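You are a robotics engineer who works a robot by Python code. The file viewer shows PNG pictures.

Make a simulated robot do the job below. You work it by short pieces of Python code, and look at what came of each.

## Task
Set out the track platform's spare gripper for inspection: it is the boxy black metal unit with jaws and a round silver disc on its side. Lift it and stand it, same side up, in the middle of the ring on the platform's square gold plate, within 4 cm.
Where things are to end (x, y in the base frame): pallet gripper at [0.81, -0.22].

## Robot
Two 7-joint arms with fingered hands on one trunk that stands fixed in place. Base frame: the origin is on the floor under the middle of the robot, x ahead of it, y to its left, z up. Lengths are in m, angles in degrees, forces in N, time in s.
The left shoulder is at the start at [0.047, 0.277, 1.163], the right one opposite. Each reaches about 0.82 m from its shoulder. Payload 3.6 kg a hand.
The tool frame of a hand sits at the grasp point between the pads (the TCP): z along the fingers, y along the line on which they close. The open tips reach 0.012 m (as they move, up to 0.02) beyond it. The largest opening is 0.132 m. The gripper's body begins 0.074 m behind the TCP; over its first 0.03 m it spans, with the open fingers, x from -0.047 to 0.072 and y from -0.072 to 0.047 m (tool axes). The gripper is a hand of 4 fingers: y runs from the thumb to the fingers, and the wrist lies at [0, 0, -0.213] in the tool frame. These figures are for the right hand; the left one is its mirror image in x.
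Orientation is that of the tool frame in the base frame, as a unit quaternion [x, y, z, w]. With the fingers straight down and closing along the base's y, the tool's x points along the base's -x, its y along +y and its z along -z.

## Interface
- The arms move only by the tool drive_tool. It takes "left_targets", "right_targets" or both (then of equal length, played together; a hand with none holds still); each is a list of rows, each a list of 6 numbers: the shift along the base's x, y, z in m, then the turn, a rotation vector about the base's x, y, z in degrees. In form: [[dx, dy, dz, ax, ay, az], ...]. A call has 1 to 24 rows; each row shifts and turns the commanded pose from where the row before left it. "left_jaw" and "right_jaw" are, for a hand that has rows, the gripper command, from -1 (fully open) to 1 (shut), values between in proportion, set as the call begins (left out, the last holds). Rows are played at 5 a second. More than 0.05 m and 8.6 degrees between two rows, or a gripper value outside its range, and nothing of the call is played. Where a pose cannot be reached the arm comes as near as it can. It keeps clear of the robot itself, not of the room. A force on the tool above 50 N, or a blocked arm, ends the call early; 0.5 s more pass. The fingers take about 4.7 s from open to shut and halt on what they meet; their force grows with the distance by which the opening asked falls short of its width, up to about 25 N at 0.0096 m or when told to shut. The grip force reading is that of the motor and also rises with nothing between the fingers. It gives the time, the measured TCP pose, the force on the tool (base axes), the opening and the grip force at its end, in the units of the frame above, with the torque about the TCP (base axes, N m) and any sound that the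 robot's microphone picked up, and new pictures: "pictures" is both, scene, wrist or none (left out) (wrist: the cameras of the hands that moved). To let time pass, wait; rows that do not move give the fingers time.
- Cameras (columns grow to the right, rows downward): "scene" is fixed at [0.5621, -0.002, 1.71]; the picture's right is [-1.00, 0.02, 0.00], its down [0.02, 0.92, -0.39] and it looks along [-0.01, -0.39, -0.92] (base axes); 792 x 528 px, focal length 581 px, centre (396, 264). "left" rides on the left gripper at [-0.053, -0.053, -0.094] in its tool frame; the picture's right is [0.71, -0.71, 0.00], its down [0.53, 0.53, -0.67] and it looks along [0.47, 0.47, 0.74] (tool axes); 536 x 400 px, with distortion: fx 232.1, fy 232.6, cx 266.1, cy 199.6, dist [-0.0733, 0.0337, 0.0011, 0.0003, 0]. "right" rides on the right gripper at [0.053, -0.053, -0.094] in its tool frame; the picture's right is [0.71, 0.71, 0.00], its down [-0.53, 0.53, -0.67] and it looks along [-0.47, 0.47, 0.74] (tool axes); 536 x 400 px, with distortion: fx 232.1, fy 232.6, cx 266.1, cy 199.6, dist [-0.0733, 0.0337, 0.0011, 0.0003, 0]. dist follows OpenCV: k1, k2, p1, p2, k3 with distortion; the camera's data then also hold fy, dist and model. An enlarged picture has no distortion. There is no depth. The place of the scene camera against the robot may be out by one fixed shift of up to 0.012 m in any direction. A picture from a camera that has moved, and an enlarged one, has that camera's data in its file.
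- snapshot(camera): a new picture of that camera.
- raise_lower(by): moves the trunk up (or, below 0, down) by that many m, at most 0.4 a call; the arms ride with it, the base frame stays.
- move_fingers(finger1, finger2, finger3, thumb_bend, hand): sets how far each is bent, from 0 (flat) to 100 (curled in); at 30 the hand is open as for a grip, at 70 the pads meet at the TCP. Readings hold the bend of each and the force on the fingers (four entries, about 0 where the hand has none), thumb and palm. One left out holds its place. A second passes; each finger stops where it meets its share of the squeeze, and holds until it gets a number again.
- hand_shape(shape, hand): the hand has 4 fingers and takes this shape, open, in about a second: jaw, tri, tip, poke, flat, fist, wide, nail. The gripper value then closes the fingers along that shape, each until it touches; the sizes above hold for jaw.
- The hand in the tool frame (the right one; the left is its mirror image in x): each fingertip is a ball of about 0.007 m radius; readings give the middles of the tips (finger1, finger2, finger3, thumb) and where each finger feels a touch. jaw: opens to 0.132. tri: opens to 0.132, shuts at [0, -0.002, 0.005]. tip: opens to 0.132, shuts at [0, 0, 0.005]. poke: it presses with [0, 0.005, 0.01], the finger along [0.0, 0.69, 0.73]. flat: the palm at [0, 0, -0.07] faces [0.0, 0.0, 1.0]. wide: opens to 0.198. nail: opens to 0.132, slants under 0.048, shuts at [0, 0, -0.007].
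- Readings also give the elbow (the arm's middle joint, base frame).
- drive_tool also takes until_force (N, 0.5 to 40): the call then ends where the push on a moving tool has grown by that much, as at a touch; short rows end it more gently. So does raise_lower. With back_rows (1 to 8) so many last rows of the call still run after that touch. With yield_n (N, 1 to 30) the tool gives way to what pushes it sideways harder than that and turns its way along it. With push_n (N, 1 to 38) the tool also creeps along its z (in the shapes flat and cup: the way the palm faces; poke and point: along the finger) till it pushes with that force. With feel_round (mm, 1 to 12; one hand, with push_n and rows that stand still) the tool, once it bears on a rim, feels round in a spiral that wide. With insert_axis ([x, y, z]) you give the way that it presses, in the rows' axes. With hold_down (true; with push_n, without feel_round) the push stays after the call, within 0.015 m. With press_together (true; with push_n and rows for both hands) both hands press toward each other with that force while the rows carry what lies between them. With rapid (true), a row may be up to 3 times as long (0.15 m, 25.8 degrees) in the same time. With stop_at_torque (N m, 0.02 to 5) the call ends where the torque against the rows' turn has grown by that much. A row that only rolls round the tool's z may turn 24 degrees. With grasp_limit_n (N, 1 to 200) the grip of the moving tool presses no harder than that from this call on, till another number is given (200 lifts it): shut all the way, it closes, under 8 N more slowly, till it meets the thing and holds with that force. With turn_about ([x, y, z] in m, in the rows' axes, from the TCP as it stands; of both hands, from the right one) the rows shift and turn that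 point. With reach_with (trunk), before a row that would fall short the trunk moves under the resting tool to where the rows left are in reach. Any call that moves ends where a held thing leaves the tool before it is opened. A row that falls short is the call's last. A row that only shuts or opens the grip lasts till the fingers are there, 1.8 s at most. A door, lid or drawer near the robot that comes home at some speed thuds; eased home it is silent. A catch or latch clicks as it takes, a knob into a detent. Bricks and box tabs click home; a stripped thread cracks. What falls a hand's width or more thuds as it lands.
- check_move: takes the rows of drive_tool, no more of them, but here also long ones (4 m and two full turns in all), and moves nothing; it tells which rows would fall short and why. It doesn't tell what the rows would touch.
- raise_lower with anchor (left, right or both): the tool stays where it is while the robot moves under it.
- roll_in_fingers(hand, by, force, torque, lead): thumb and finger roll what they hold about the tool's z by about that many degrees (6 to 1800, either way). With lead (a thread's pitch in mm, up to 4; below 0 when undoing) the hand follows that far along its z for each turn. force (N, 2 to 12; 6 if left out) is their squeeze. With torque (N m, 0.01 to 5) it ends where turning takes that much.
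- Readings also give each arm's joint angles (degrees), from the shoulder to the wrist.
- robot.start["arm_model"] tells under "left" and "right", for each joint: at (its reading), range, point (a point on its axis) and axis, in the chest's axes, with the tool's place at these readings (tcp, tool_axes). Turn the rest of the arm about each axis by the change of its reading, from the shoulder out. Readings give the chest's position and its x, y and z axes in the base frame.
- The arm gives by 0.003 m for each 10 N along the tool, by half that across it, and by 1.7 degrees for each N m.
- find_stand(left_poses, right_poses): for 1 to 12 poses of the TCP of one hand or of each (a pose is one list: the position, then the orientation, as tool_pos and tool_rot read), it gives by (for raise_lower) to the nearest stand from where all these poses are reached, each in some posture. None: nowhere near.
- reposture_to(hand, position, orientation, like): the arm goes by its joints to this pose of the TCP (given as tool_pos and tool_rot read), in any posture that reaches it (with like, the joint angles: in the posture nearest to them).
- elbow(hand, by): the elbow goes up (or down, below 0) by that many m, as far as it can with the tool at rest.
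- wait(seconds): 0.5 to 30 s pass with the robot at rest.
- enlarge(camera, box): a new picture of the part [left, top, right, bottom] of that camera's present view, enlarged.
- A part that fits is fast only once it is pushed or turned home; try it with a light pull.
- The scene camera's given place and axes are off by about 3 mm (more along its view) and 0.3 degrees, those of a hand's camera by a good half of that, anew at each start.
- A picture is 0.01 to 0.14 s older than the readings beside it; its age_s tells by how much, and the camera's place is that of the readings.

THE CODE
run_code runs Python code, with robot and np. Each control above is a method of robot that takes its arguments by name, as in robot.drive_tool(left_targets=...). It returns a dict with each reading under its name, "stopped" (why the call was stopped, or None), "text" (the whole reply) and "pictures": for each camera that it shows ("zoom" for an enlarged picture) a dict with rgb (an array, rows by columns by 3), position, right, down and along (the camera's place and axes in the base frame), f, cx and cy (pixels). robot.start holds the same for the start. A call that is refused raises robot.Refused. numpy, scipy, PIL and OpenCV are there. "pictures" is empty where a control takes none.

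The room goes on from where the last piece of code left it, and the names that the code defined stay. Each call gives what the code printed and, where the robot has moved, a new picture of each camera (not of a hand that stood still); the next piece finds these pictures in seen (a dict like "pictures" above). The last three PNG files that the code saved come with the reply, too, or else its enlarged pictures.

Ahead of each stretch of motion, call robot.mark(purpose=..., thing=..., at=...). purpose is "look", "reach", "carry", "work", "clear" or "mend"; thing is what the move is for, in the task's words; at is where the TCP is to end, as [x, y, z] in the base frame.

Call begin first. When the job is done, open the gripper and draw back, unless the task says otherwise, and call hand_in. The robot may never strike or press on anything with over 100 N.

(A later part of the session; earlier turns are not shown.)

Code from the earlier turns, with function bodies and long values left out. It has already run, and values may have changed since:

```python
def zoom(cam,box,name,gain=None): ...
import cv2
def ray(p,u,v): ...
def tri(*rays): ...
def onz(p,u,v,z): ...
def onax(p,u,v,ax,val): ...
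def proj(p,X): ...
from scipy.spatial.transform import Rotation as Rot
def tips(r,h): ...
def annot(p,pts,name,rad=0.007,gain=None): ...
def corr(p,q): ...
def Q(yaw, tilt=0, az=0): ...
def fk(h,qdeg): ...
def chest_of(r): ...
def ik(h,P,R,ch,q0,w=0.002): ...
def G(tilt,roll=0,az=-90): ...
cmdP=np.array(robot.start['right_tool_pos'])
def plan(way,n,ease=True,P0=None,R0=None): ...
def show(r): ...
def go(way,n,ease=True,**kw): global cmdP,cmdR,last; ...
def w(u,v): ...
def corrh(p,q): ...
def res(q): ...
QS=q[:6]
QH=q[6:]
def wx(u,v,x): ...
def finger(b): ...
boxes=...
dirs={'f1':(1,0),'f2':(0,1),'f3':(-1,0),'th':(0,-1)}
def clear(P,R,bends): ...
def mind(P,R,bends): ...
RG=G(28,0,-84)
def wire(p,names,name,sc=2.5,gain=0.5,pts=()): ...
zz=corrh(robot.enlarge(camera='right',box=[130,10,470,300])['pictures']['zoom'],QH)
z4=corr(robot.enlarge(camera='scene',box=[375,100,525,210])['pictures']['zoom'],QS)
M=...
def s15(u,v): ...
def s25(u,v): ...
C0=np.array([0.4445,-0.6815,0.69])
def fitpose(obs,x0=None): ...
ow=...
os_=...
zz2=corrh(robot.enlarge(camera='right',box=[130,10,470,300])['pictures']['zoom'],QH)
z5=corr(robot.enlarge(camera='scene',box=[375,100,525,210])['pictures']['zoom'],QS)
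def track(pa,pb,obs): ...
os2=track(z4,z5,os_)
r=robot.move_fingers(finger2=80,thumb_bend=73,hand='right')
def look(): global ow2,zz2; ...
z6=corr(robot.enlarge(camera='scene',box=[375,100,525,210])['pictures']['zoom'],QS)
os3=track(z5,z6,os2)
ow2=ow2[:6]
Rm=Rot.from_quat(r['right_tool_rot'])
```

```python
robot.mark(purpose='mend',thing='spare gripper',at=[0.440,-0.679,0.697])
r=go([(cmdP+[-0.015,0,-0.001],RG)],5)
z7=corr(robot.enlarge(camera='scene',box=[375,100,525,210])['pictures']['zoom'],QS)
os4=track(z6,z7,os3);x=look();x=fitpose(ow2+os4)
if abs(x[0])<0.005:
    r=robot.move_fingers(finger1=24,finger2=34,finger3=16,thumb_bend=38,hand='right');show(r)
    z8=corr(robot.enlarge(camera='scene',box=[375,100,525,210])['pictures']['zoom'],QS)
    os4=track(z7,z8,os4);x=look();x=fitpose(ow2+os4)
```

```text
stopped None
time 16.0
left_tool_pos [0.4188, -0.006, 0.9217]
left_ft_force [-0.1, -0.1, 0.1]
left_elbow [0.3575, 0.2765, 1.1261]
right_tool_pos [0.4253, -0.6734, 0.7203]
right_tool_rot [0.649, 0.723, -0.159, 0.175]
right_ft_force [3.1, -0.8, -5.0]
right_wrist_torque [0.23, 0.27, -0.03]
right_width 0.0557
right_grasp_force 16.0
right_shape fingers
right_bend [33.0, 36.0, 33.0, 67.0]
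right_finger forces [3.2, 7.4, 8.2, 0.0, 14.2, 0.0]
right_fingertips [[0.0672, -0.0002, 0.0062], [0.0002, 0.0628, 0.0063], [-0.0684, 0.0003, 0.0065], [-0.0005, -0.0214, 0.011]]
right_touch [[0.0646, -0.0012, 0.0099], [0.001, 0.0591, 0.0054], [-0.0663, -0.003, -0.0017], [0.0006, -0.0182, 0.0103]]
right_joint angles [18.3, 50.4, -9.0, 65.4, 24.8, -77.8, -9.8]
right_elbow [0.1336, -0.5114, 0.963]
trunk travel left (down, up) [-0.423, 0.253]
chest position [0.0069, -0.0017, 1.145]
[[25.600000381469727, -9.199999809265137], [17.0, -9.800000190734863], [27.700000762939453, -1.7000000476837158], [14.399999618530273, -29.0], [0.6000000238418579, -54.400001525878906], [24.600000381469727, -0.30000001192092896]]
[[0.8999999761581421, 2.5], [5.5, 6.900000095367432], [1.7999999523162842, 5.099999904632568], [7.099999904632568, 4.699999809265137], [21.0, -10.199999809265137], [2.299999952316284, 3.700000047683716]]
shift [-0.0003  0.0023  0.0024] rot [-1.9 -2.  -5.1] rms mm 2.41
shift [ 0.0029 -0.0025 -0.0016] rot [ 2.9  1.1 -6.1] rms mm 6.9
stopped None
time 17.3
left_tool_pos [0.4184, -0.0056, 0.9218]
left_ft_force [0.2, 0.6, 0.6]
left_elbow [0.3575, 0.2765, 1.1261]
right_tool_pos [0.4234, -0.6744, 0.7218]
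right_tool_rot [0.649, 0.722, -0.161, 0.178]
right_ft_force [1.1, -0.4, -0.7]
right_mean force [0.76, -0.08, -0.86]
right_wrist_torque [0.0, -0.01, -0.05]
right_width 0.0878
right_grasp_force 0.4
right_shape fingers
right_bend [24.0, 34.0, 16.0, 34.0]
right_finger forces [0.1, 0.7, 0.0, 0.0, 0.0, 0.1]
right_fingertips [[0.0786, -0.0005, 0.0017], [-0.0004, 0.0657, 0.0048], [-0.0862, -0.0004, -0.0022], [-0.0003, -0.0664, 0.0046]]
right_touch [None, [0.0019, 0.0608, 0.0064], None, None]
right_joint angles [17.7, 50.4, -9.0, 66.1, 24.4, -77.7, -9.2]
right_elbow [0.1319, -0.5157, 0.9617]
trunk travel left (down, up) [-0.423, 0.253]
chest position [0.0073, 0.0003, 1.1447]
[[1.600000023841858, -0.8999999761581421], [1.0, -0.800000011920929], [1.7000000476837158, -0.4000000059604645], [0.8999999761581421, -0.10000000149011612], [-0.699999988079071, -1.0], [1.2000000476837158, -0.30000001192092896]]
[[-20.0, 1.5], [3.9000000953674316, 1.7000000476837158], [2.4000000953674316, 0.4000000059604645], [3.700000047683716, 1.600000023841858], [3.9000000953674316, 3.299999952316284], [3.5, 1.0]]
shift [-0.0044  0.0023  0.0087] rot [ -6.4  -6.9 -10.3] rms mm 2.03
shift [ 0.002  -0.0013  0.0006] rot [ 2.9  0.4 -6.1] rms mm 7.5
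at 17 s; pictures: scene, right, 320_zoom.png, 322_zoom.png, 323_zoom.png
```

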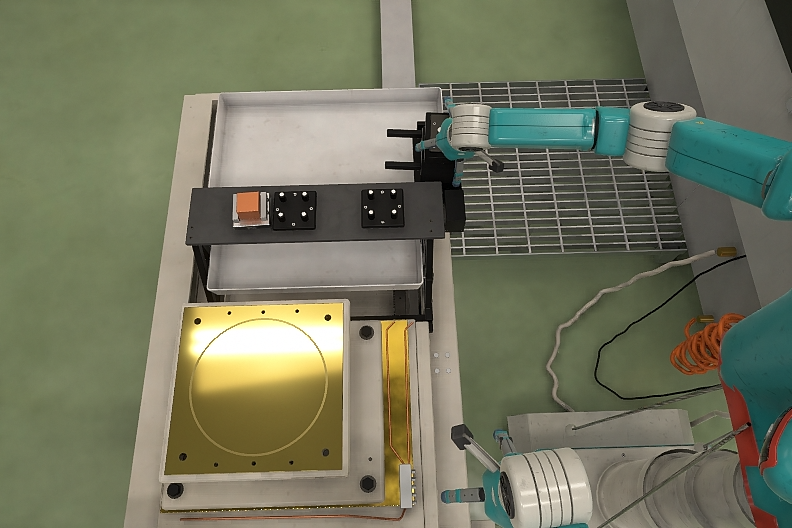

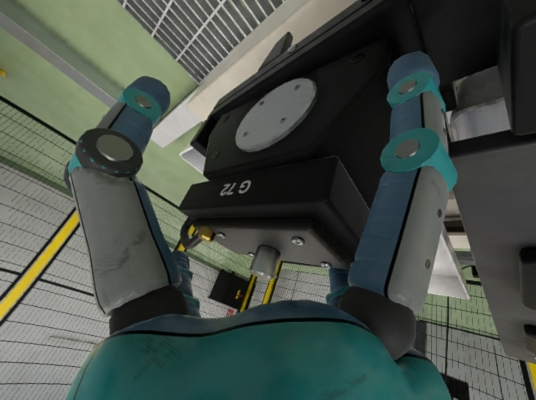

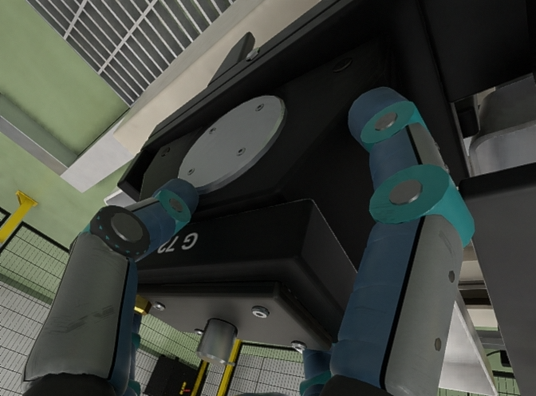

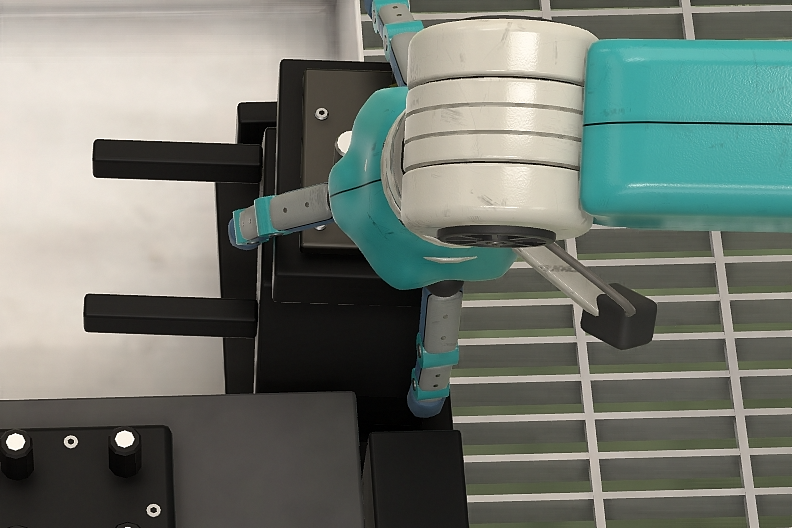

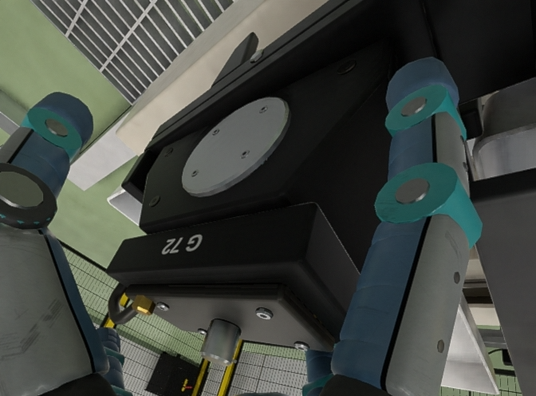

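```python
ow2=[(zz2,'s--',(162,305.5)),(zz2,'s-+',(264,314)),(zz2,'s++',(301.5,347)),(zz2,'dA',(263.5,110)),(zz2,'dB',(245,154)),(zz2,'dC',(215,132)),(zz2,'dD',(195.5,172))]
os4=[(z8,'j-',(93.5,140)),(z8,'j+',(84,295)),(z8,'c+-',(280,59.5)),(z8,'b++',(273,301.5)),(z8,'jb+',(257,300)),(z8,'s+-',(321,113.5))]
fitpose(ow2);xu=fitpose(ow2+os4)
print('pin etc', [ (k,Rot.from_rotvec(xu[3:]).apply(np.array(v)-C0)+C0+xu[:3]) for k,v in dict(cable=[.4265,-.7447,.746],disc=[.4035,-.674,.679],f1=[.4075,-.616,.66],f2=[.4815,-.616,.66],f3=[.4815,-.747,.66]).items()])
def finger(b):
    bb=b if b>=30 else 30-(30-b)*0.62
    a=np.radians([35-0.875*(bb-30),20-1.125*(bb-30),11.6-1.36*(bb-30)]);L=[0.040,0.0295,0.023]
    p=[np.array([0.0364,-0.078])]
    for ai,l in zip(a,L):p.append(p[-1]+l*np.array([np.sin(ai),np.cos(ai)]))
    out=[]
    for i,(r0,r1) in enumerate([(0.009,0.0095),(0.0095,0.008),(0.008,0.006)]):
        for t in np.linspace(0,1,8):out.append((*(p[i]*(1-t)+p[i+1]*t),r0*(1-t)+r1*t))
    return np.array(out)
fixed={'shelf','box','block','ledge','stop','pallet'}
boxes['cable']=([.423,-.749,.72],[.431,-.739,.749]);boxes['cable2']=([.423,-.741,.744],[.431,-.712,.757])
def clear(P,R,bends,pr=True):
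    Ru=Rot.from_euler('z',xu[5]);best=1
    for (n,d),b in zip(dirs.items(),bends):
        F=finger(b);X=R.apply(np.c_[F[:,0]*d[0],F[:,0]*d[1],F[:,1]])+P
        Xu=Ru.inv().apply(X-C0-np.r_[xu[:2],0])+C0
        ds={}
        for k,(lo,hi) in boxes.items():
            Y=X if k in fixed else Xu
            dd=np.linalg.norm(np.maximum(0,np.maximum(np.array(lo)-Y,Y-np.array(hi))),axis=1)-F[:,2]
            ds[k]=(round(float(dd.min())*1000,1),int(dd.argmin()))
        o=sorted(ds.items(),key=lambda a:a[1]);o=[a for i,a in enumerate(o) if not(a[0].startswith('taper') and any(b[0].startswith('taper') for b in o[:i]))]
        if pr:print(n,X[-1].round(3),'unit',Xu[-1].round(3),o[:5])
for P,R in[([0.441,-0.680,0.697],G(25,0,-87)),([0.440,-0.680,0.697],G(25,2,-86)),([0.441,-0.679,0.694],G(24,0,-86))]:
    print(P);clear(np.array(P),R,[24,34,16,34]);clear(np.array(P),R,[27,44,28,48])
```

```text
shift [0.0022 0.0003 0.0011] rot [-0.3  0.3 -4.3] rms mm 0.38
shift [0.002  0.001  0.0013] rot [-0.2  0.2 -3.9] rms mm 0.42
pin etc [('cable', array([ 0.4244, -0.7421,  0.7476])), ('disc', array([ 0.406 , -0.6702,  0.6805])), ('f1', array([ 0.4139, -0.6127,  0.6613])), ('f2', array([ 0.4877, -0.6177,  0.661 ])), ('f3', array([ 0.4788, -0.7484,  0.6614]))]
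[0.441, -0.68, 0.697]
f1 [ 0.437 -0.609  0.661] unit [ 0.43  -0.611  0.661] [('foot', (-0.6, 23)), ('taper0', (0.0, 20)), ('block', (2.8, 23)), ('shelf', (3.9, 11)), ('blk', (9.8, 2))]
f2 [ 0.509 -0.68   0.69 ] unit [ 0.507 -0.676  0.69 ] [('blk', (4.7, 5)), ('plate', (8.1, 3)), ('taper8', (10.2, 12)), ('jaw+', (17.9, 18)), ('pin', (26.0, 1))]
f3 [ 0.445 -0.758  0.736] unit [ 0.448 -0.759  0.736] [('plate', (4.4, 13)), ('blk', (4.6, 18)), ('cable2', (5.3, 11)), ('cable', (7.3, 14)), ('pin', (11.5, 3))]
th [ 0.374 -0.687  0.69 ] unit [ 0.372 -0.693  0.69 ] [('blk', (18.5, 4)), ('disc', (22.1, 14)), ('plate', (23.0, 2)), ('taper8', (23.3, 11)), ('foot', (34.7, 23))]
f1 [ 0.437 -0.612  0.661] unit [ 0.431 -0.614  0.661] [('foot', (-3.7, 23)), ('taper0', (-2.7, 20)), ('shelf', (4.7, 11)), ('block', (5.8, 23)), ('blk', (9.4, 2))]
f2 [ 0.492 -0.682  0.687] unit [ 0.49  -0.68   0.687] [('blk', (0.0, 6)), ('taper8', (1.1, 13)), ('plate', (5.5, 4)), ('foot', (13.1, 23)), ('jaw+', (18.8, 15))]
f3 [ 0.445 -0.751  0.725] unit [ 0.447 -0.752  0.725] [('blk', (-5.2, 18)), ('plate', (-3.3, 14)), ('cable2', (3.9, 9)), ('cable', (6.9, 15)), ('pin', (9.5, 3))]
th [ 0.397 -0.687  0.686] unit [ 0.396 -0.692  0.686] [('disc', (1.9, 23)), ('taper3', (5.9, 23)), ('blk', (12.9, 5)), ('foot', (14.3, 23)), ('plate', (20.1, 3))]
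[0.44, -0.68, 0.697]
f1 [ 0.438 -0.609  0.661] unit [ 0.431 -0.61   0.661] [('foot', (-0.4, 23)), ('taper0', (0.1, 20)), ('block', (2.7, 23)), ('shelf', (3.9, 11)), ('blk', (9.7, 2))]
f2 [ 0.508 -0.681  0.691] unit [ 0.506 -0.677  0.691] [('blk', (4.2, 6)), ('plate', (7.5, 3)), ('taper8', (9.6, 12)), ('jaw+', (19.2, 18)), ('pin', (24.7, 1))]
f3 [ 0.442 -0.758  0.736] unit [ 0.446 -0.759  0.736] [('cable2', (2.8, 11)), ('plate', (4.5, 13)), ('blk', (4.7, 18)), ('cable', (4.8, 14)), ('pin', (11.6, 3))]
th [ 0.373 -0.686  0.689] unit [ 0.371 -0.692  0.689] [('blk', (19.4, 4)), ('disc', (23.1, 14)), ('plate', (24.1, 1)), ('taper8', (24.3, 11)), ('foot', (35.1, 23))]
f1 [ 0.438 -0.612  0.661] unit [ 0.431 -0.614  0.661] [('foot', (-3.6, 23)), ('taper0', (-2.6, 20)), ('shelf', (4.7, 11)), ('block', (5.8, 23)), ('blk', (9.4, 2))]
f2 [ 0.491 -0.683  0.688] unit [ 0.489 -0.681  0.688] [('blk', (-0.8, 6)), ('taper8', (0.1, 13)), ('plate', (4.5, 4)), ('foot', (13.4, 23)), ('jaw+', (19.9, 15))]
f3 [ 0.442 -0.751  0.725] unit [ 0.445 -0.752  0.725] [('blk', (-5.1, 18)), ('plate', (-3.1, 14)), ('cable2', (1.4, 10)), ('cable', (4.4, 15)), ('pin', (9.7, 3))]
th [ 0.396 -0.687  0.686] unit [ 0.395 -0.691  0.686] [('disc', (2.9, 23)), ('taper2', (6.9, 23)), ('blk', (14.1, 5)), ('foot', (14.4, 23)), ('plate', (21.3, 3))]
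[0.441, -0.679, 0.694]
f1 [ 0.436 -0.607  0.659] unit [ 0.429 -0.609  0.659] [('block', (0.8, 23)), ('foot', (0.9, 23)), ('taper0', (1.3, 20)), ('shelf', (4.6, 11)), ('ledge', (8.4, 23))]
f2 [ 0.509 -0.677  0.687] unit [ 0.506 -0.674  0.687] [('blk', (2.7, 5)), ('plate', (6.3, 3)), ('taper8', (8.8, 11)), ('jaw+', (14.8, 17)), ('foot', (24.3, 23))]
f3 [ 0.447 -0.758  0.731] unit [ 0.45  -0.759  0.731] [('plate', (0.8, 13)), ('blk', (1.0, 18)), ('cable2', (5.1, 9)), ('cable', (7.8, 14)), ('pin', (8.8, 3))]
th [ 0.374 -0.687  0.687] unit [ 0.372 -0.693  0.687] [('blk', (17.5, 4)), ('disc', (21.3, 13)), ('plate', (22.0, 1)), ('taper8', (22.6, 11)), ('foot', (33.2, 23))]
f1 [ 0.436 -0.61   0.659] unit [ 0.43  -0.612  0.659] [('foot', (-2.3, 23)), ('taper0', (-1.4, 20)), ('block', (4.0, 23)), ('shelf', (5.3, 11)), ('ledge', (8.3, 23))]
f2 [ 0.492 -0.68   0.684] unit [ 0.49  -0.678  0.684] [('blk', (-1.4, 5)), ('taper8', (0.2, 12)), ('plate', (3.8, 3)), ('foot', (10.3, 23)), ('jaw+', (15.8, 15))]
f3 [ 0.446 -0.75   0.721] unit [ 0.449 -0.751  0.721] [('blk', (-7.4, 18)), ('plate', (-6.7, 13)), ('cable2', (3.8, 7)), ('pin', (6.8, 3)), ('cable', (7.9, 15))]
th [ 0.397 -0.687  0.683] unit [ 0.396 -0.691  0.683] [('disc', (1.8, 23)), ('taper2', (5.8, 23)), ('foot', (11.8, 23)), ('blk', (12.4, 5)), ('plate', (19.7, 3))]
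at 17 s; pictures: none, as the robot has not moved
```

```python
RG2=G(25,0,-87);PG2=np.array([0.4405,-0.680,0.695])
print(cmdP)
robot.mark(purpose='mend',thing='spare gripper',at=PG2.tolist())
r=go([(PG2+[-0.002,0.001,0.020],RG2),(PG2,RG2)],9,ease=False,until_force=4);print(tips(r,'right'))
```

```text
[ 0.424  -0.6745  0.72  ]
stopped None
time 19.6
left_tool_pos [0.4184, -0.0055, 0.9219]
left_ft_force [0.7, 0.2, -0.2]
left_elbow [0.3575, 0.2765, 1.1261]
right_tool_pos [0.4403, -0.6797, 0.6972]
right_tool_rot [0.672, 0.709, -0.149, 0.156]
right_ft_force [0.3, -1.0, -0.3]
right_wrist_torque [0.02, 0.0, -0.01]
right_width 0.084
right_grasp_force 0.0
right_shape fingers
right_bend [24.0, 34.0, 16.0, 35.0]
right_finger forces [0.0, 0.0, 0.0, 0.0, 0.1, 0.0]
right_fingertips [[0.0786, -0.0005, 0.0017], [-0.0004, 0.0657, 0.0048], [-0.0871, 0.0003, -0.003], [0.001, -0.06, 0.0051]]
right_joint angles [24.6, 47.2, -9.8, 52.0, 24.9, -73.1, -11.7]
right_elbow [0.1714, -0.4976, 0.9629]
trunk travel left (down, up) [-0.423, 0.253]
chest position [0.0073, 0.0003, 1.1447]
[[ 0.436  -0.6093  0.6626]
 [ 0.506  -0.6786  0.6929]
 [ 0.4448 -0.7573  0.7366]
 [ 0.3804 -0.6841  0.6923]]
at 20 s; pictures: scene, right
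```

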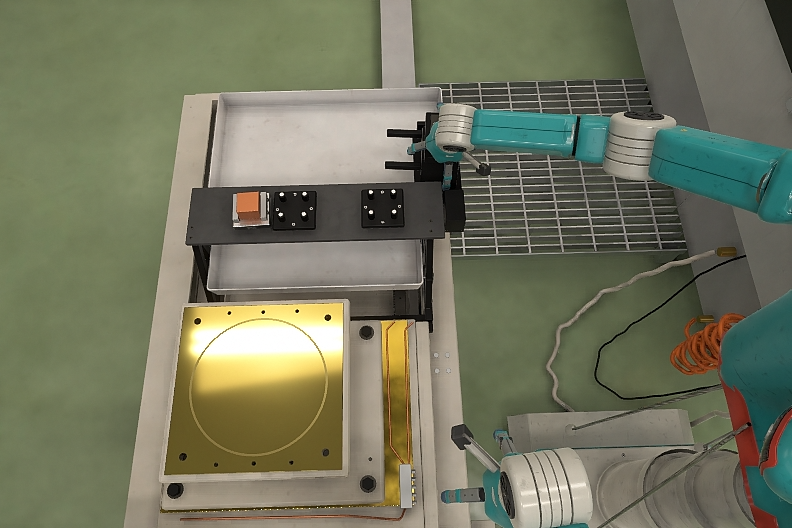

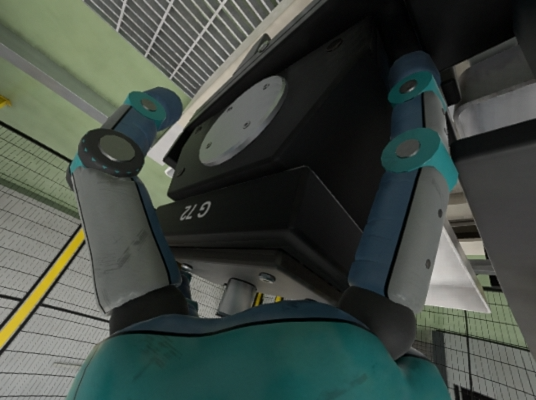

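```python
def touches(r):
    Rm=Rot.from_quat(r['right_tool_rot'])
    print('touch',[None if t is None else (Rm.apply(t)+r['right_tool_pos']).round(4).tolist() for t in r.get('right_touch',[])])
r=robot.drive_tool(right_targets=[[0]*6]*8,right_jaw=1);show(r);print(tips(r,'right'));touches(r)
```

```text
stopped None
time 23.7
left_tool_pos [0.4188, -0.005, 0.9226]
left_ft_force [-0.1, 0.3, -0.9]
left_elbow [0.3575, 0.2765, 1.1261]
right_tool_pos [0.441, -0.6787, 0.6998]
right_tool_rot [0.674, 0.707, -0.147, 0.155]
right_ft_force [3.2, -1.4, 4.4]
right_mean force [1.33, -1.17, 3.17]
right_wrist_torque [0.22, 0.12, -0.21]
right_width 0.1052
right_grasp_force 25.7
right_shape jaw
right_bend [27.0, 46.0, 26.0, 40.0]
right_finger forces [21.8, 21.3, 29.8, 0.0, 7.6, 0.0]
right_fingertips [[0.076, 0.0001, 0.0038], [-0.0001, 0.0453, 0.0057], [-0.0772, -0.0002, 0.0029], [0.0004, -0.0408, 0.0077]]
right_touch [[0.0729, -0.0004, 0.0059], [-0.0002, 0.0424, 0.0052], [-0.0714, 0.0002, -0.0065], [0.0, -0.0368, 0.0081]]
right_joint angles [25.1, 47.2, -9.6, 51.5, 25.1, -73.2, -11.8]
right_elbow [0.1708, -0.4949, 0.9612]
trunk travel left (down, up) [-0.423, 0.253]
chest position [0.0072, 0.0005, 1.1447]
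[[ 0.4379 -0.6113  0.6646]
 [ 0.4864 -0.679   0.6947]
 [ 0.4442 -0.75    0.7294]
 [ 0.4004 -0.6835  0.6926]]
touch [[0.4376, -0.615, 0.664], [0.4835, -0.679, 0.6952], [0.4441, -0.7408, 0.7355], [0.4044, -0.6838, 0.6924]]
at 24 s; pictures: scene, right
```

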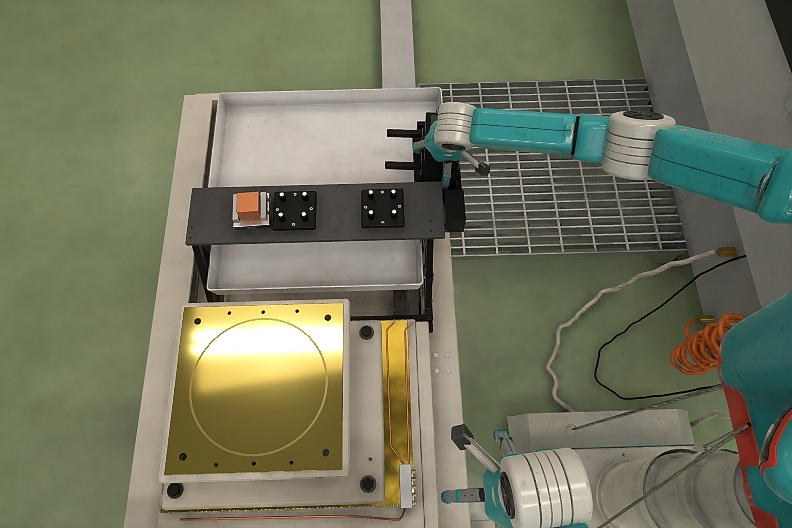

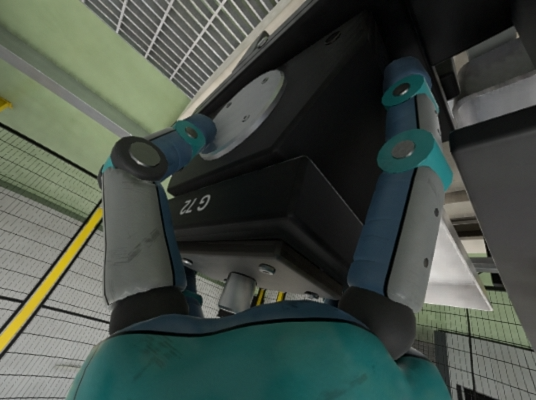

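```python
BOX=[130,10,470,330]
zref=robot.enlarge(camera='right',box=BOX)['pictures']['zoom']
def unitpt(k,x): return Rot.from_rotvec(x[3:]).apply(np.array(M[k])-C0)+C0+x[:3]
M['lab']=wx(548,540,0.412)
keys=['s--','s-+','s++','dA','dB','dC','lab']
oref=[(zref,k,tuple(proj(corrh(zref,QH),unitpt(k,xu)))) for k in keys]
wire(corrh(zref,QH),[],'a.png',pts=[unitpt(k,xu) for k in keys],sc=2)
rg=r
def slip():
    z=robot.enlarge(camera='right',box=BOX)['pictures']['zoom'];o=track(zref,z,oref);wire(z,[],'b.png',sc=2);return z
robot.mark(purpose='carry',thing='spare gripper',at=[0.80,-0.225,0.688])
r=go([(cmdP+[0,0,0.022],RG2)],7);touches(r);z=slip()
```

```text
stopped None
time 25.6
left_tool_pos [0.4193, -0.0054, 0.9225]
left_ft_force [0.5, -0.1, -0.3]
left_elbow [0.3594, 0.2789, 1.1266]
right_tool_pos [0.4392, -0.6783, 0.7173]
right_tool_rot [0.676, 0.708, -0.14, 0.147]
right_ft_force [2.8, 1.0, -3.7]
right_wrist_torque [0.84, 0.19, -0.23]
right_width 0.1032
right_grasp_force 24.9
right_shape jaw
right_bend [32.0, 48.0, 34.0, 41.0]
right_finger forces [16.3, 17.8, 21.4, 0.0, 8.3, 0.1]
right_fingertips [[0.0699, 0.0, 0.0054], [0.0008, 0.0422, 0.0059], [-0.0658, 0.0002, 0.007], [0.0, -0.044, 0.0077]]
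right_touch [[0.0671, -0.0002, 0.0093], [-0.0004, 0.0393, 0.006], [-0.0631, 0.0001, -0.0024], [0.0012, -0.0404, 0.0099]]
right_joint angles [24.2, 48.9, -8.3, 55.4, 27.0, -76.8, -12.3]
right_elbow [0.1645, -0.5042, 0.9739]
trunk travel left (down, up) [-0.423, 0.253]
chest position [0.0078, -0.0001, 1.1447]
touch [[0.4363, -0.6205, 0.6821], [0.4786, -0.6792, 0.712], [0.4419, -0.7352, 0.7446], [0.399, -0.683, 0.7077]]
[[-6.599999904632568, -18.700000762939453], [20.600000381469727, -61.20000076293945], [55.79999923706055, -35.70000076293945], [43.20000076293945, -52.5], [5.0, -37.400001525878906], [3.5999999046325684, -20.0], [20.799999237060547, 0.4000000059604645]]
at 26 s; pictures: scene, right, a.png, b.png
```

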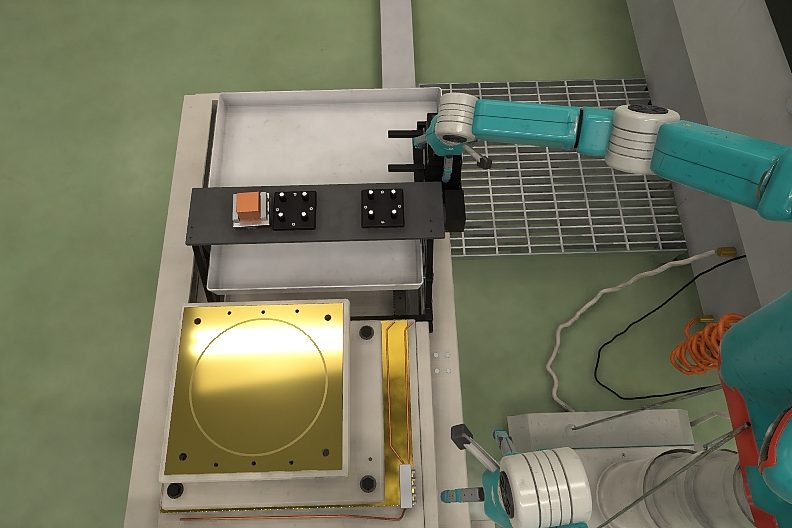

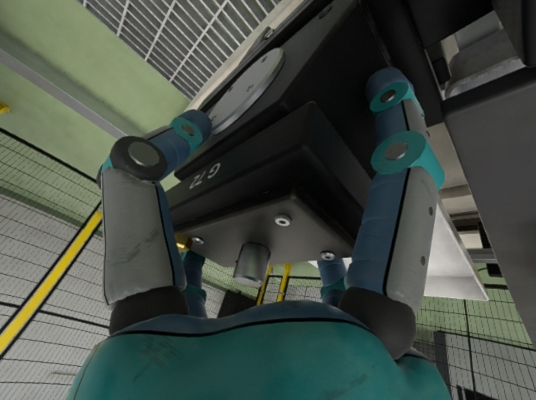

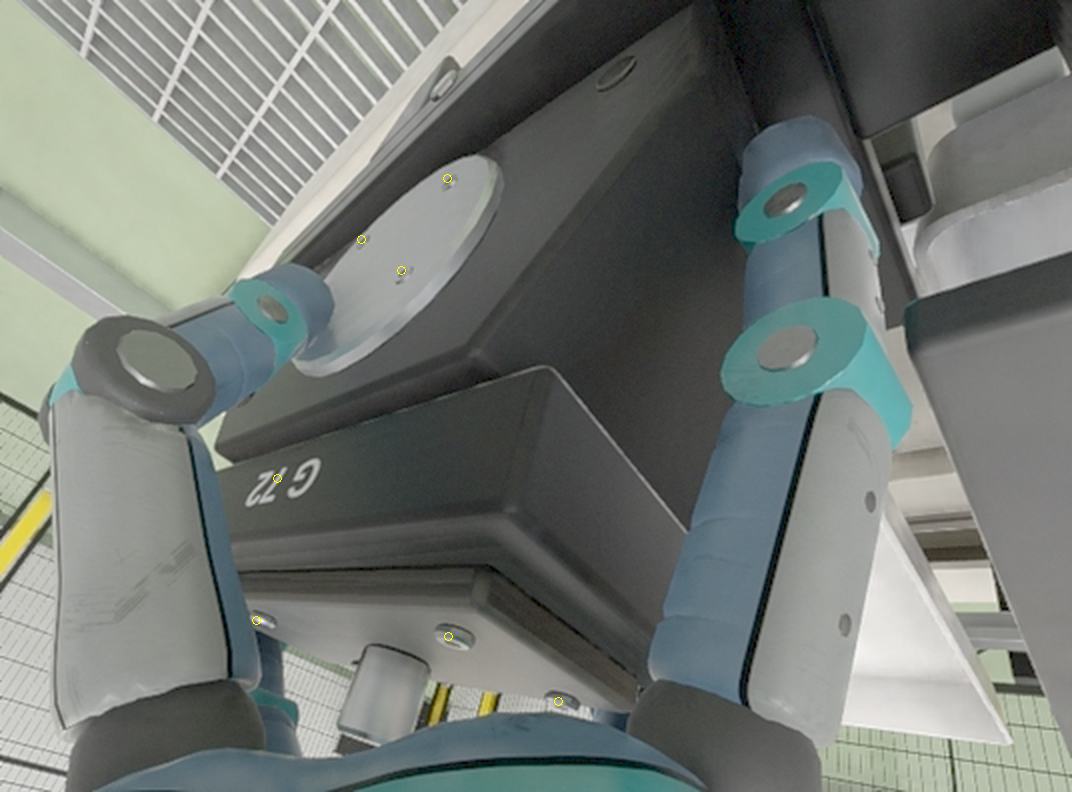

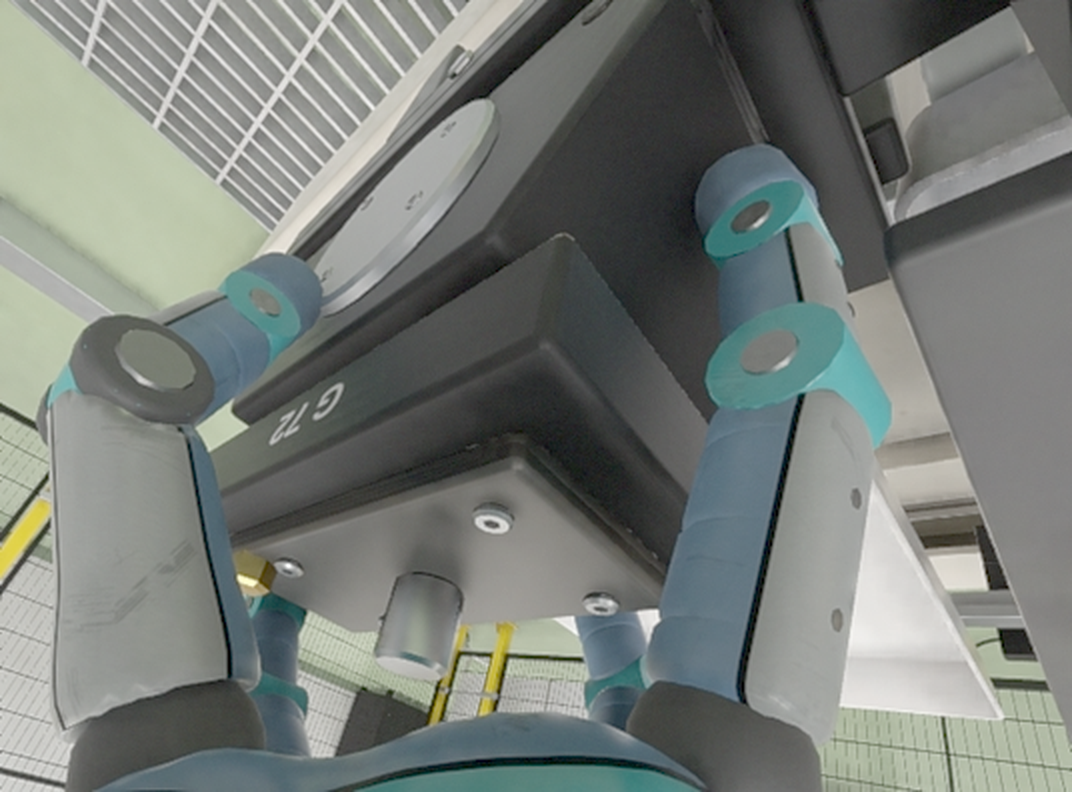

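```python
def s2(u,v):return (u/2-.25,v/2-.25)
zc=corrh(z,QH)
ow=[(zc,'s--',s2(288,568)),(zc,'s-+',s2(493,521)),(zc,'s++',s2(601,605)),(zc,'dA',s2(449,129)),(zc,'dB',s2(414,200)),(zc,'dC',s2(367,202)),(zc,'fs',s2(597,9))]
x=fitpose(ow)
for c in([.4075,-.747,.645],[.4815,-.747,.645],[.4075,-.616,.645],[.4815,-.616,.645]):print(Rot.from_rotvec(x[3:]).apply(c-C0)+C0+x[:3])
zc=corrh(zref,QH)
x0=fitpose([(zc,'s--',s2(259,622)),(zc,'s-+',s2(453,640)),(zc,'s++',s2(562,704)),(zc,'dA',s2(449,183)),(zc,'dB',s2(403,276)),(zc,'dC',s2(361,243)),(zc,'fs',s2(616,72))])
```

```text
shift [-0.0027  0.004   0.0059] rot [-4.   0.8 -1.4] rms mm 0.24
[ 0.4026 -0.745   0.6561]
[ 0.4765 -0.7469  0.6551]
[ 0.4058 -0.6144  0.647 ]
[ 0.4798 -0.6163  0.646 ]
shift [0.0027 0.0007 0.0014] rot [-0.3  0.5 -4.1] rms mm 0.2
at 26 s; pictures: none, as the robot has not moved
```

```python
robot.mark(purpose='mend',thing='spare gripper',at=[0.441,-0.683,0.731])
r=go([(cmdP+[0,-0.002,-0.007],RG2)],5,ease=False,until_force=9);touches(r)
z=robot.enlarge(camera='right',box=BOX)['pictures']['zoom'];zn=corrh(z,QH)
ow=track(ow[0][0],zn,ow[:6]);x=fitpose(ow)
for c in([.4075,-.747,.645],[.4815,-.747,.645],[.4075,-.616,.645],[.4815,-.616,.645]):print(Rot.from_rotvec(x[3:]).apply(c-C0)+C0+x[:3])
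```

```text
stopped None
time 26.9
left_tool_pos [0.4185, -0.0047, 0.9227]
left_ft_force [-0.3, 0.7, 0.3]
left_elbow [0.356, 0.2748, 1.1241]
right_tool_pos [0.4415, -0.6813, 0.7165]
right_tool_rot [0.677, 0.71, -0.135, 0.14]
right_ft_force [0.9, 0.0, 8.5]
right_wrist_torque [1.62, 0.35, -0.08]
right_width 0.101
right_grasp_force 24.5
right_shape jaw
right_bend [32.0, 49.0, 35.0, 41.0]
right_finger forces [23.4, 18.0, 26.0, 0.0, 10.6, 0.0]
right_fingertips [[0.0699, 0.0, 0.0054], [0.0008, 0.0422, 0.0059], [-0.0664, 0.0003, 0.0087], [-0.0005, -0.0426, 0.0077]]
right_touch [[0.0685, -0.0001, 0.0088], [0.0003, 0.0378, 0.0061], [-0.0622, 0.0005, -0.0025], [0.0016, -0.0389, 0.0089]]
right_joint angles [25.3, 48.9, -8.1, 53.0, 28.0, -76.1, -14.0]
right_elbow [0.1697, -0.5045, 0.9727]
trunk travel left (down, up) [-0.423, 0.253]
chest position [0.0068, 0.0008, 1.1448]
touch [[0.4385, -0.6214, 0.6822], [0.4793, -0.6816, 0.7107], [0.4447, -0.7378, 0.7425], [0.4027, -0.685, 0.7077]]
[[1.7999999523162842, -5.099999904632568], [2.299999952316284, -8.0], [2.5999999046325684, -6.199999809265137], [2.799999952316284, -5.5], [2.0999999046325684, -6.199999809265137], [2.0, -4.199999809265137]]
shift [-0.0022  0.0034  0.0032] rot [-2.8  0.6 -1. ] rms mm 0.2
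[ 0.4037 -0.7451  0.6518]
[ 0.4777 -0.7464  0.6511]
[ 0.406  -0.6143  0.6454]
[ 0.4799 -0.6156  0.6447]
at 27 s; pictures: scene, 334_zoom.png
```

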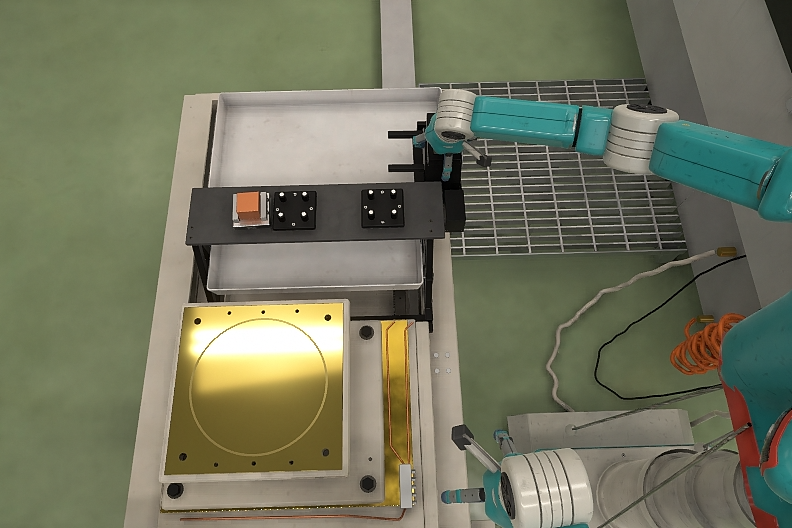

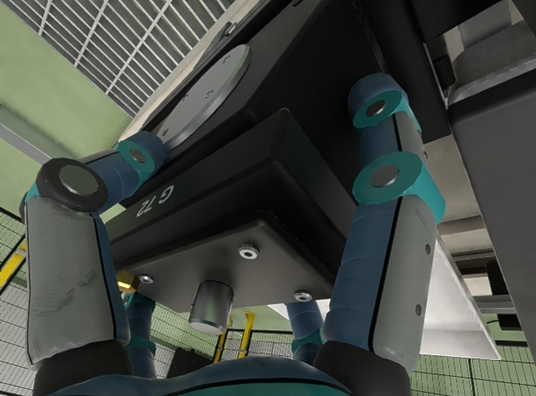

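```python
RG3=Rot.from_euler('y',-4,degrees=True)*G(31,0,-84);PG3=np.array([0.4415,-0.6835,0.729])
xu=np.array([-0.0027,0.0005,0,0,0,np.radians(-1)])
clear(PG3+[0.001,0.001,0.002],RG3,[6,30,6,30]);clear(PG3+[0.001,0.001,0.002],RG3,[6,52,6,52])
r=robot.drive_tool(right_targets=[[0]*6]*3,right_jaw=-1);show(r)
if max(r['right_finger forces'][1],r['right_finger forces'][4])<1:
    r=go([(PG3,RG3)],5)
    r=robot.hand_shape(shape='tip',hand='right');show(r);print(tips(r,'right'))
z=robot.enlarge(camera='right',box=BOX)['pictures']['zoom'];zn=corrh(z,QH)
wire(zn,[],'a.png',pts=[unitpt(k,xu) for k in keys],sc=2)
```

```text
f1 [ 0.436 -0.597  0.688] unit [ 0.438 -0.597  0.688] [('shelf', (5.3, 19)), ('box', (10.7, 19)), ('taper0', (16.8, 23)), ('foot', (20.0, 23)), ('blk', (21.4, 6))]
f2 [ 0.517 -0.677  0.732] unit [ 0.519 -0.677  0.732] [('blk', (29.2, 13)), ('plate', (33.1, 10)), ('taper8', (35.2, 22)), ('pin', (40.9, 5)), ('jaw+', (42.0, 23))]
f3 [ 0.447 -0.76   0.788] unit [ 0.451 -0.761  0.788] [('cable2', (34.3, 20)), ('cable', (39.0, 23)), ('pin', (45.5, 4)), ('plate', (46.0, 19)), ('blk', (49.3, 23))]
th [ 0.37  -0.693  0.722] unit [ 0.373 -0.695  0.722] [('disc', (28.7, 23)), ('blk', (29.3, 13)), ('taper8', (29.6, 23)), ('plate', (36.2, 10)), ('pin', (47.6, 4))]
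f1 [ 0.436 -0.597  0.688] unit [ 0.438 -0.597  0.688] [('shelf', (5.3, 19)), ('box', (10.7, 19)), ('taper0', (16.8, 23)), ('foot', (20.0, 23)), ('blk', (21.4, 6))]
f2 [ 0.481 -0.685  0.724] unit [ 0.484 -0.684  0.724] [('blk', (0.9, 23)), ('taper8', (2.9, 23)), ('plate', (12.4, 19)), ('pin', (26.1, 13)), ('jaw-', (38.1, 23))]
f3 [ 0.447 -0.76   0.788] unit [ 0.451 -0.761  0.788] [('cable2', (34.3, 20)), ('cable', (39.0, 23)), ('pin', (45.5, 4)), ('plate', (46.0, 19)), ('blk', (49.3, 23))]
th [ 0.407 -0.692  0.718] unit [ 0.409 -0.694  0.718] [('blk', (-3.4, 23)), ('taper8', (-2.6, 23)), ('disc', (6.5, 23)), ('plate', (12.4, 19)), ('cable2', (27.1, 20))]
stopped None
time 29.2
left_tool_pos [0.4188, -0.0052, 0.9226]
left_ft_force [-0.1, 0.5, 0.7]
left_elbow [0.356, 0.2748, 1.1241]
right_tool_pos [0.4422, -0.681, 0.7173]
right_tool_rot [0.68, 0.712, -0.124, 0.127]
right_ft_force [-0.2, -0.1, 0.6]
right_mean force [0.4, -1.07, -0.06]
right_wrist_torque [0.03, 0.01, 0.05]
right_width 0.1314
right_grasp_force 0.2
right_shape jaw
right_bend [30.0, 30.0, 30.0, 30.0]
right_finger forces [0.0, 0.1, 0.1, 0.0, 0.1, 0.0]
right_fingertips [[0.0718, 0.0, 0.0062], [0.0001, 0.0732, 0.0047], [-0.0733, 0.0005, 0.0046], [0.0007, -0.0721, 0.0068]]
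right_joint angles [26.0, 49.0, -7.4, 51.6, 29.6, -76.5, -15.6]
right_elbow [0.1722, -0.5043, 0.9746]
trunk travel left (down, up) [-0.423, 0.253]
chest position [0.0072, 0.0003, 1.1447]
stopped None
time 30.7
left_tool_pos [0.4189, -0.0051, 0.9226]
left_ft_force [-0.4, 0.6, 0.4]
left_elbow [0.3581, 0.2757, 1.1223]
right_tool_pos [0.4402, -0.6809, 0.7296]
right_tool_rot [0.66, 0.714, -0.13, 0.194]
right_ft_force [-0.4, 0.2, -0.8]
right_wrist_torque [0.03, -0.05, -0.05]
right_width 0.1318
right_grasp_force 0.1
right_shape jaw
right_bend [30.0, 30.0, 30.0, 30.0]
right_finger forces [0.1, 0.0, 0.0, 0.0, 0.0, 0.0]
right_fingertips [[0.0729, 0.0003, 0.006], [0.0001, 0.0732, 0.0047], [-0.0733, 0.0005, 0.0046], [0.0007, -0.0721, 0.0068]]
right_joint angles [18.9, 50.5, -7.0, 64.1, 25.7, -74.7, -10.0]
right_elbow [0.1387, -0.5119, 0.9671]
trunk travel left (down, up) [-0.423, 0.253]
chest position [0.0073, 0.0003, 1.1447]
stopped None
time 31.6
left_tool_pos [0.4188, -0.0052, 0.9226]
left_ft_force [-0.2, 0.1, -0.3]
left_elbow [0.356, 0.2751, 1.1219]
right_tool_pos [0.4403, -0.6807, 0.7295]
right_tool_rot [0.66, 0.714, -0.13, 0.194]
right_ft_force [0.0, 0.5, -0.7]
right_wrist_torque [-0.01, -0.02, -0.04]
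right_width 0.1318
right_grasp_force 0.0
right_shape tip
right_bend [10.0, 30.0, 8.0, 23.0]
right_finger forces [0.1, 0.0, 0.0, 0.0, 0.1, 0.0]
right_fingertips [[0.0934, 0.0003, -0.0072], [0.0001, 0.0732, 0.0047], [-0.0939, 0.0, -0.0084], [0.0007, -0.0721, 0.0068]]
right_joint angles [19.0, 50.5, -7.0, 64.0, 25.7, -74.7, -10.0]
right_elbow [0.1387, -0.5119, 0.9671]
trunk travel left (down, up) [-0.423, 0.253]
chest position [0.0072, 0.0003, 1.1447]
[[ 0.4348 -0.5942  0.694 ]
 [ 0.5135 -0.6757  0.7304]
 [ 0.4444 -0.7608  0.7791]
 [ 0.3694 -0.6899  0.718 ]]
at 32 s; pictures: scene, right, a.png
```

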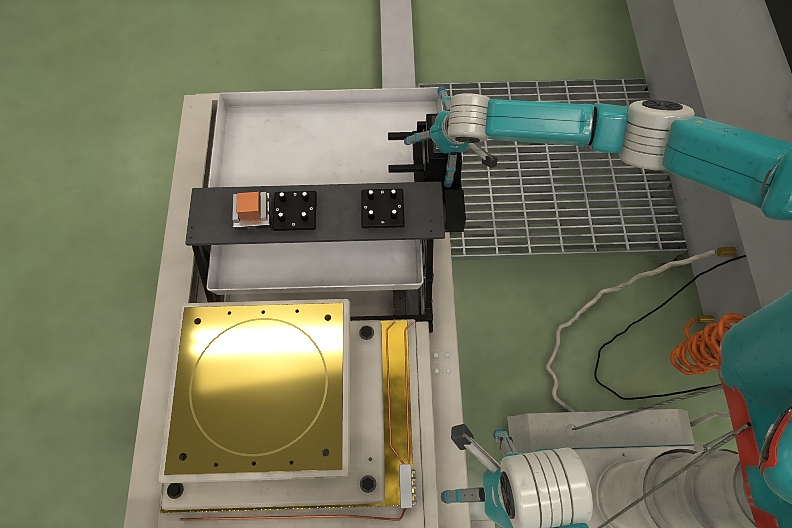

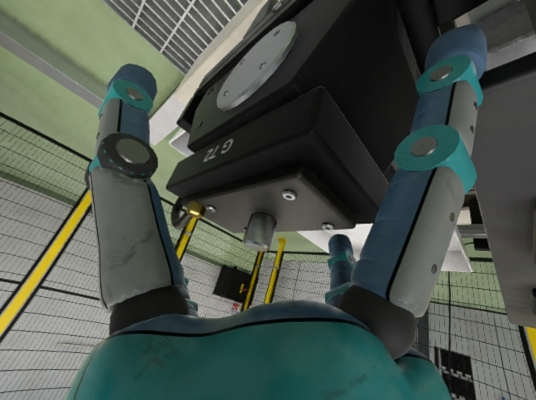

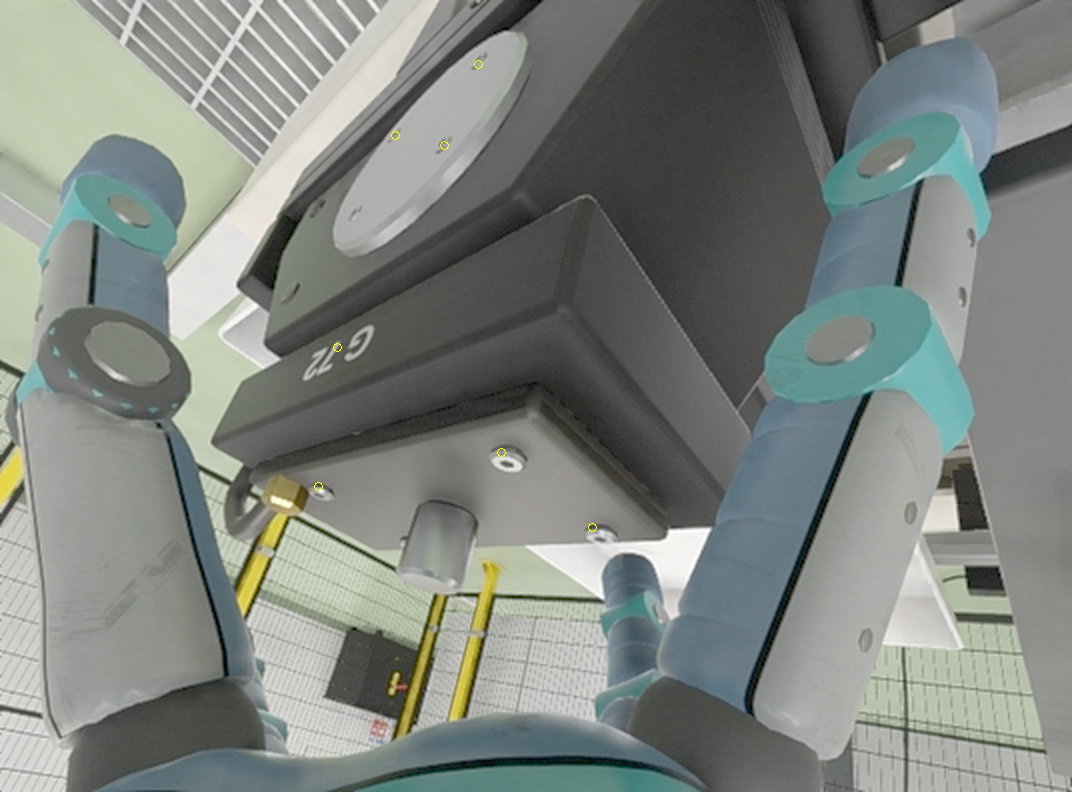

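```python
cmdP=np.array(r['right_tool_pos']);cmdR=Rot.from_quat(r['right_tool_rot'])
RG3=Rot.from_euler('y',-2,degrees=True)*G(31,0,-85);PG3=np.array([0.4413,-0.683,0.7303])
r=go([(PG3,RG3)],3,right_jaw=-0.45)
r=robot.drive_tool(right_targets=[[0]*6]*6,right_jaw=1);show(r);print(tips(r,'right'));touches(r)
```

```text
stopped None
time 32.7
left_tool_pos [0.4188, -0.0052, 0.9227]
left_ft_force [0.1, -0.4, -0.4]
left_elbow [0.3585, 0.2776, 1.1249]
right_tool_pos [0.4417, -0.6847, 0.731]
right_tool_rot [0.652, 0.709, -0.169, 0.208]
right_ft_force [0.4, 0.6, -0.3]
right_wrist_torque [0.04, -0.02, 0.0]
right_width 0.0918
right_grasp_force 0.2
right_shape tip
right_bend [5.0, 45.0, 6.0, 40.0]
right_finger forces [0.1, 0.1, 0.1, 0.0, 0.0, 0.1]
right_fingertips [[0.0961, 0.0008, -0.0086], [0.0005, 0.0471, 0.0062], [-0.095, 0.0005, -0.0088], [0.0002, -0.0537, 0.0067]]
right_joint angles [20.2, 50.0, -9.6, 63.5, 21.0, -75.7, -7.7]
right_elbow [0.1485, -0.5111, 0.9669]
trunk travel left (down, up) [-0.423, 0.253]
chest position [0.0071, 0.0003, 1.1447]
stopped None
time 36.6
left_tool_pos [0.4192, -0.0054, 0.9225]
left_ft_force [0.0, 0.7, 0.4]
left_elbow [0.3585, 0.2776, 1.1249]
right_tool_pos [0.4422, -0.6849, 0.731]
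right_tool_rot [0.652, 0.708, -0.172, 0.21]
right_ft_force [0.1, 1.3, 0.4]
right_mean force [0.28, 0.02, -0.26]
right_wrist_torque [0.05, -0.02, -0.07]
right_width 0.0591
right_grasp_force 25.2
right_shape tip
right_bend [24.0, 53.0, 28.0, 52.0]
right_finger forces [1.4, 23.8, 0.1, 0.1, 23.1, 0.1]
right_fingertips [[0.0794, -0.0001, 0.002], [0.0001, 0.0356, 0.0045], [-0.0749, 0.0, 0.0047], [-0.0002, -0.0357, 0.0047]]
right_touch [[0.0768, -0.0012, 0.0067], [-0.0002, 0.0313, 0.0049], None, [-0.0005, -0.0334, 0.0053]]
right_joint angles [20.4, 50.0, -9.8, 63.4, 20.7, -75.9, -7.3]
right_elbow [0.147, -0.511, 0.9645]
trunk travel left (down, up) [-0.423, 0.253]
chest position [0.0076, -0.0, 1.1447]
[[ 0.4374 -0.6184  0.6879]
 [ 0.478  -0.6839  0.7282]
 [ 0.4472 -0.7511  0.7661]
 [ 0.407  -0.6907  0.726 ]]
touch [[0.4368, -0.6231, 0.6852], [0.4737, -0.6848, 0.7279], None, [0.4094, -0.6911, 0.7257]]
at 37 s; pictures: scene, right
```

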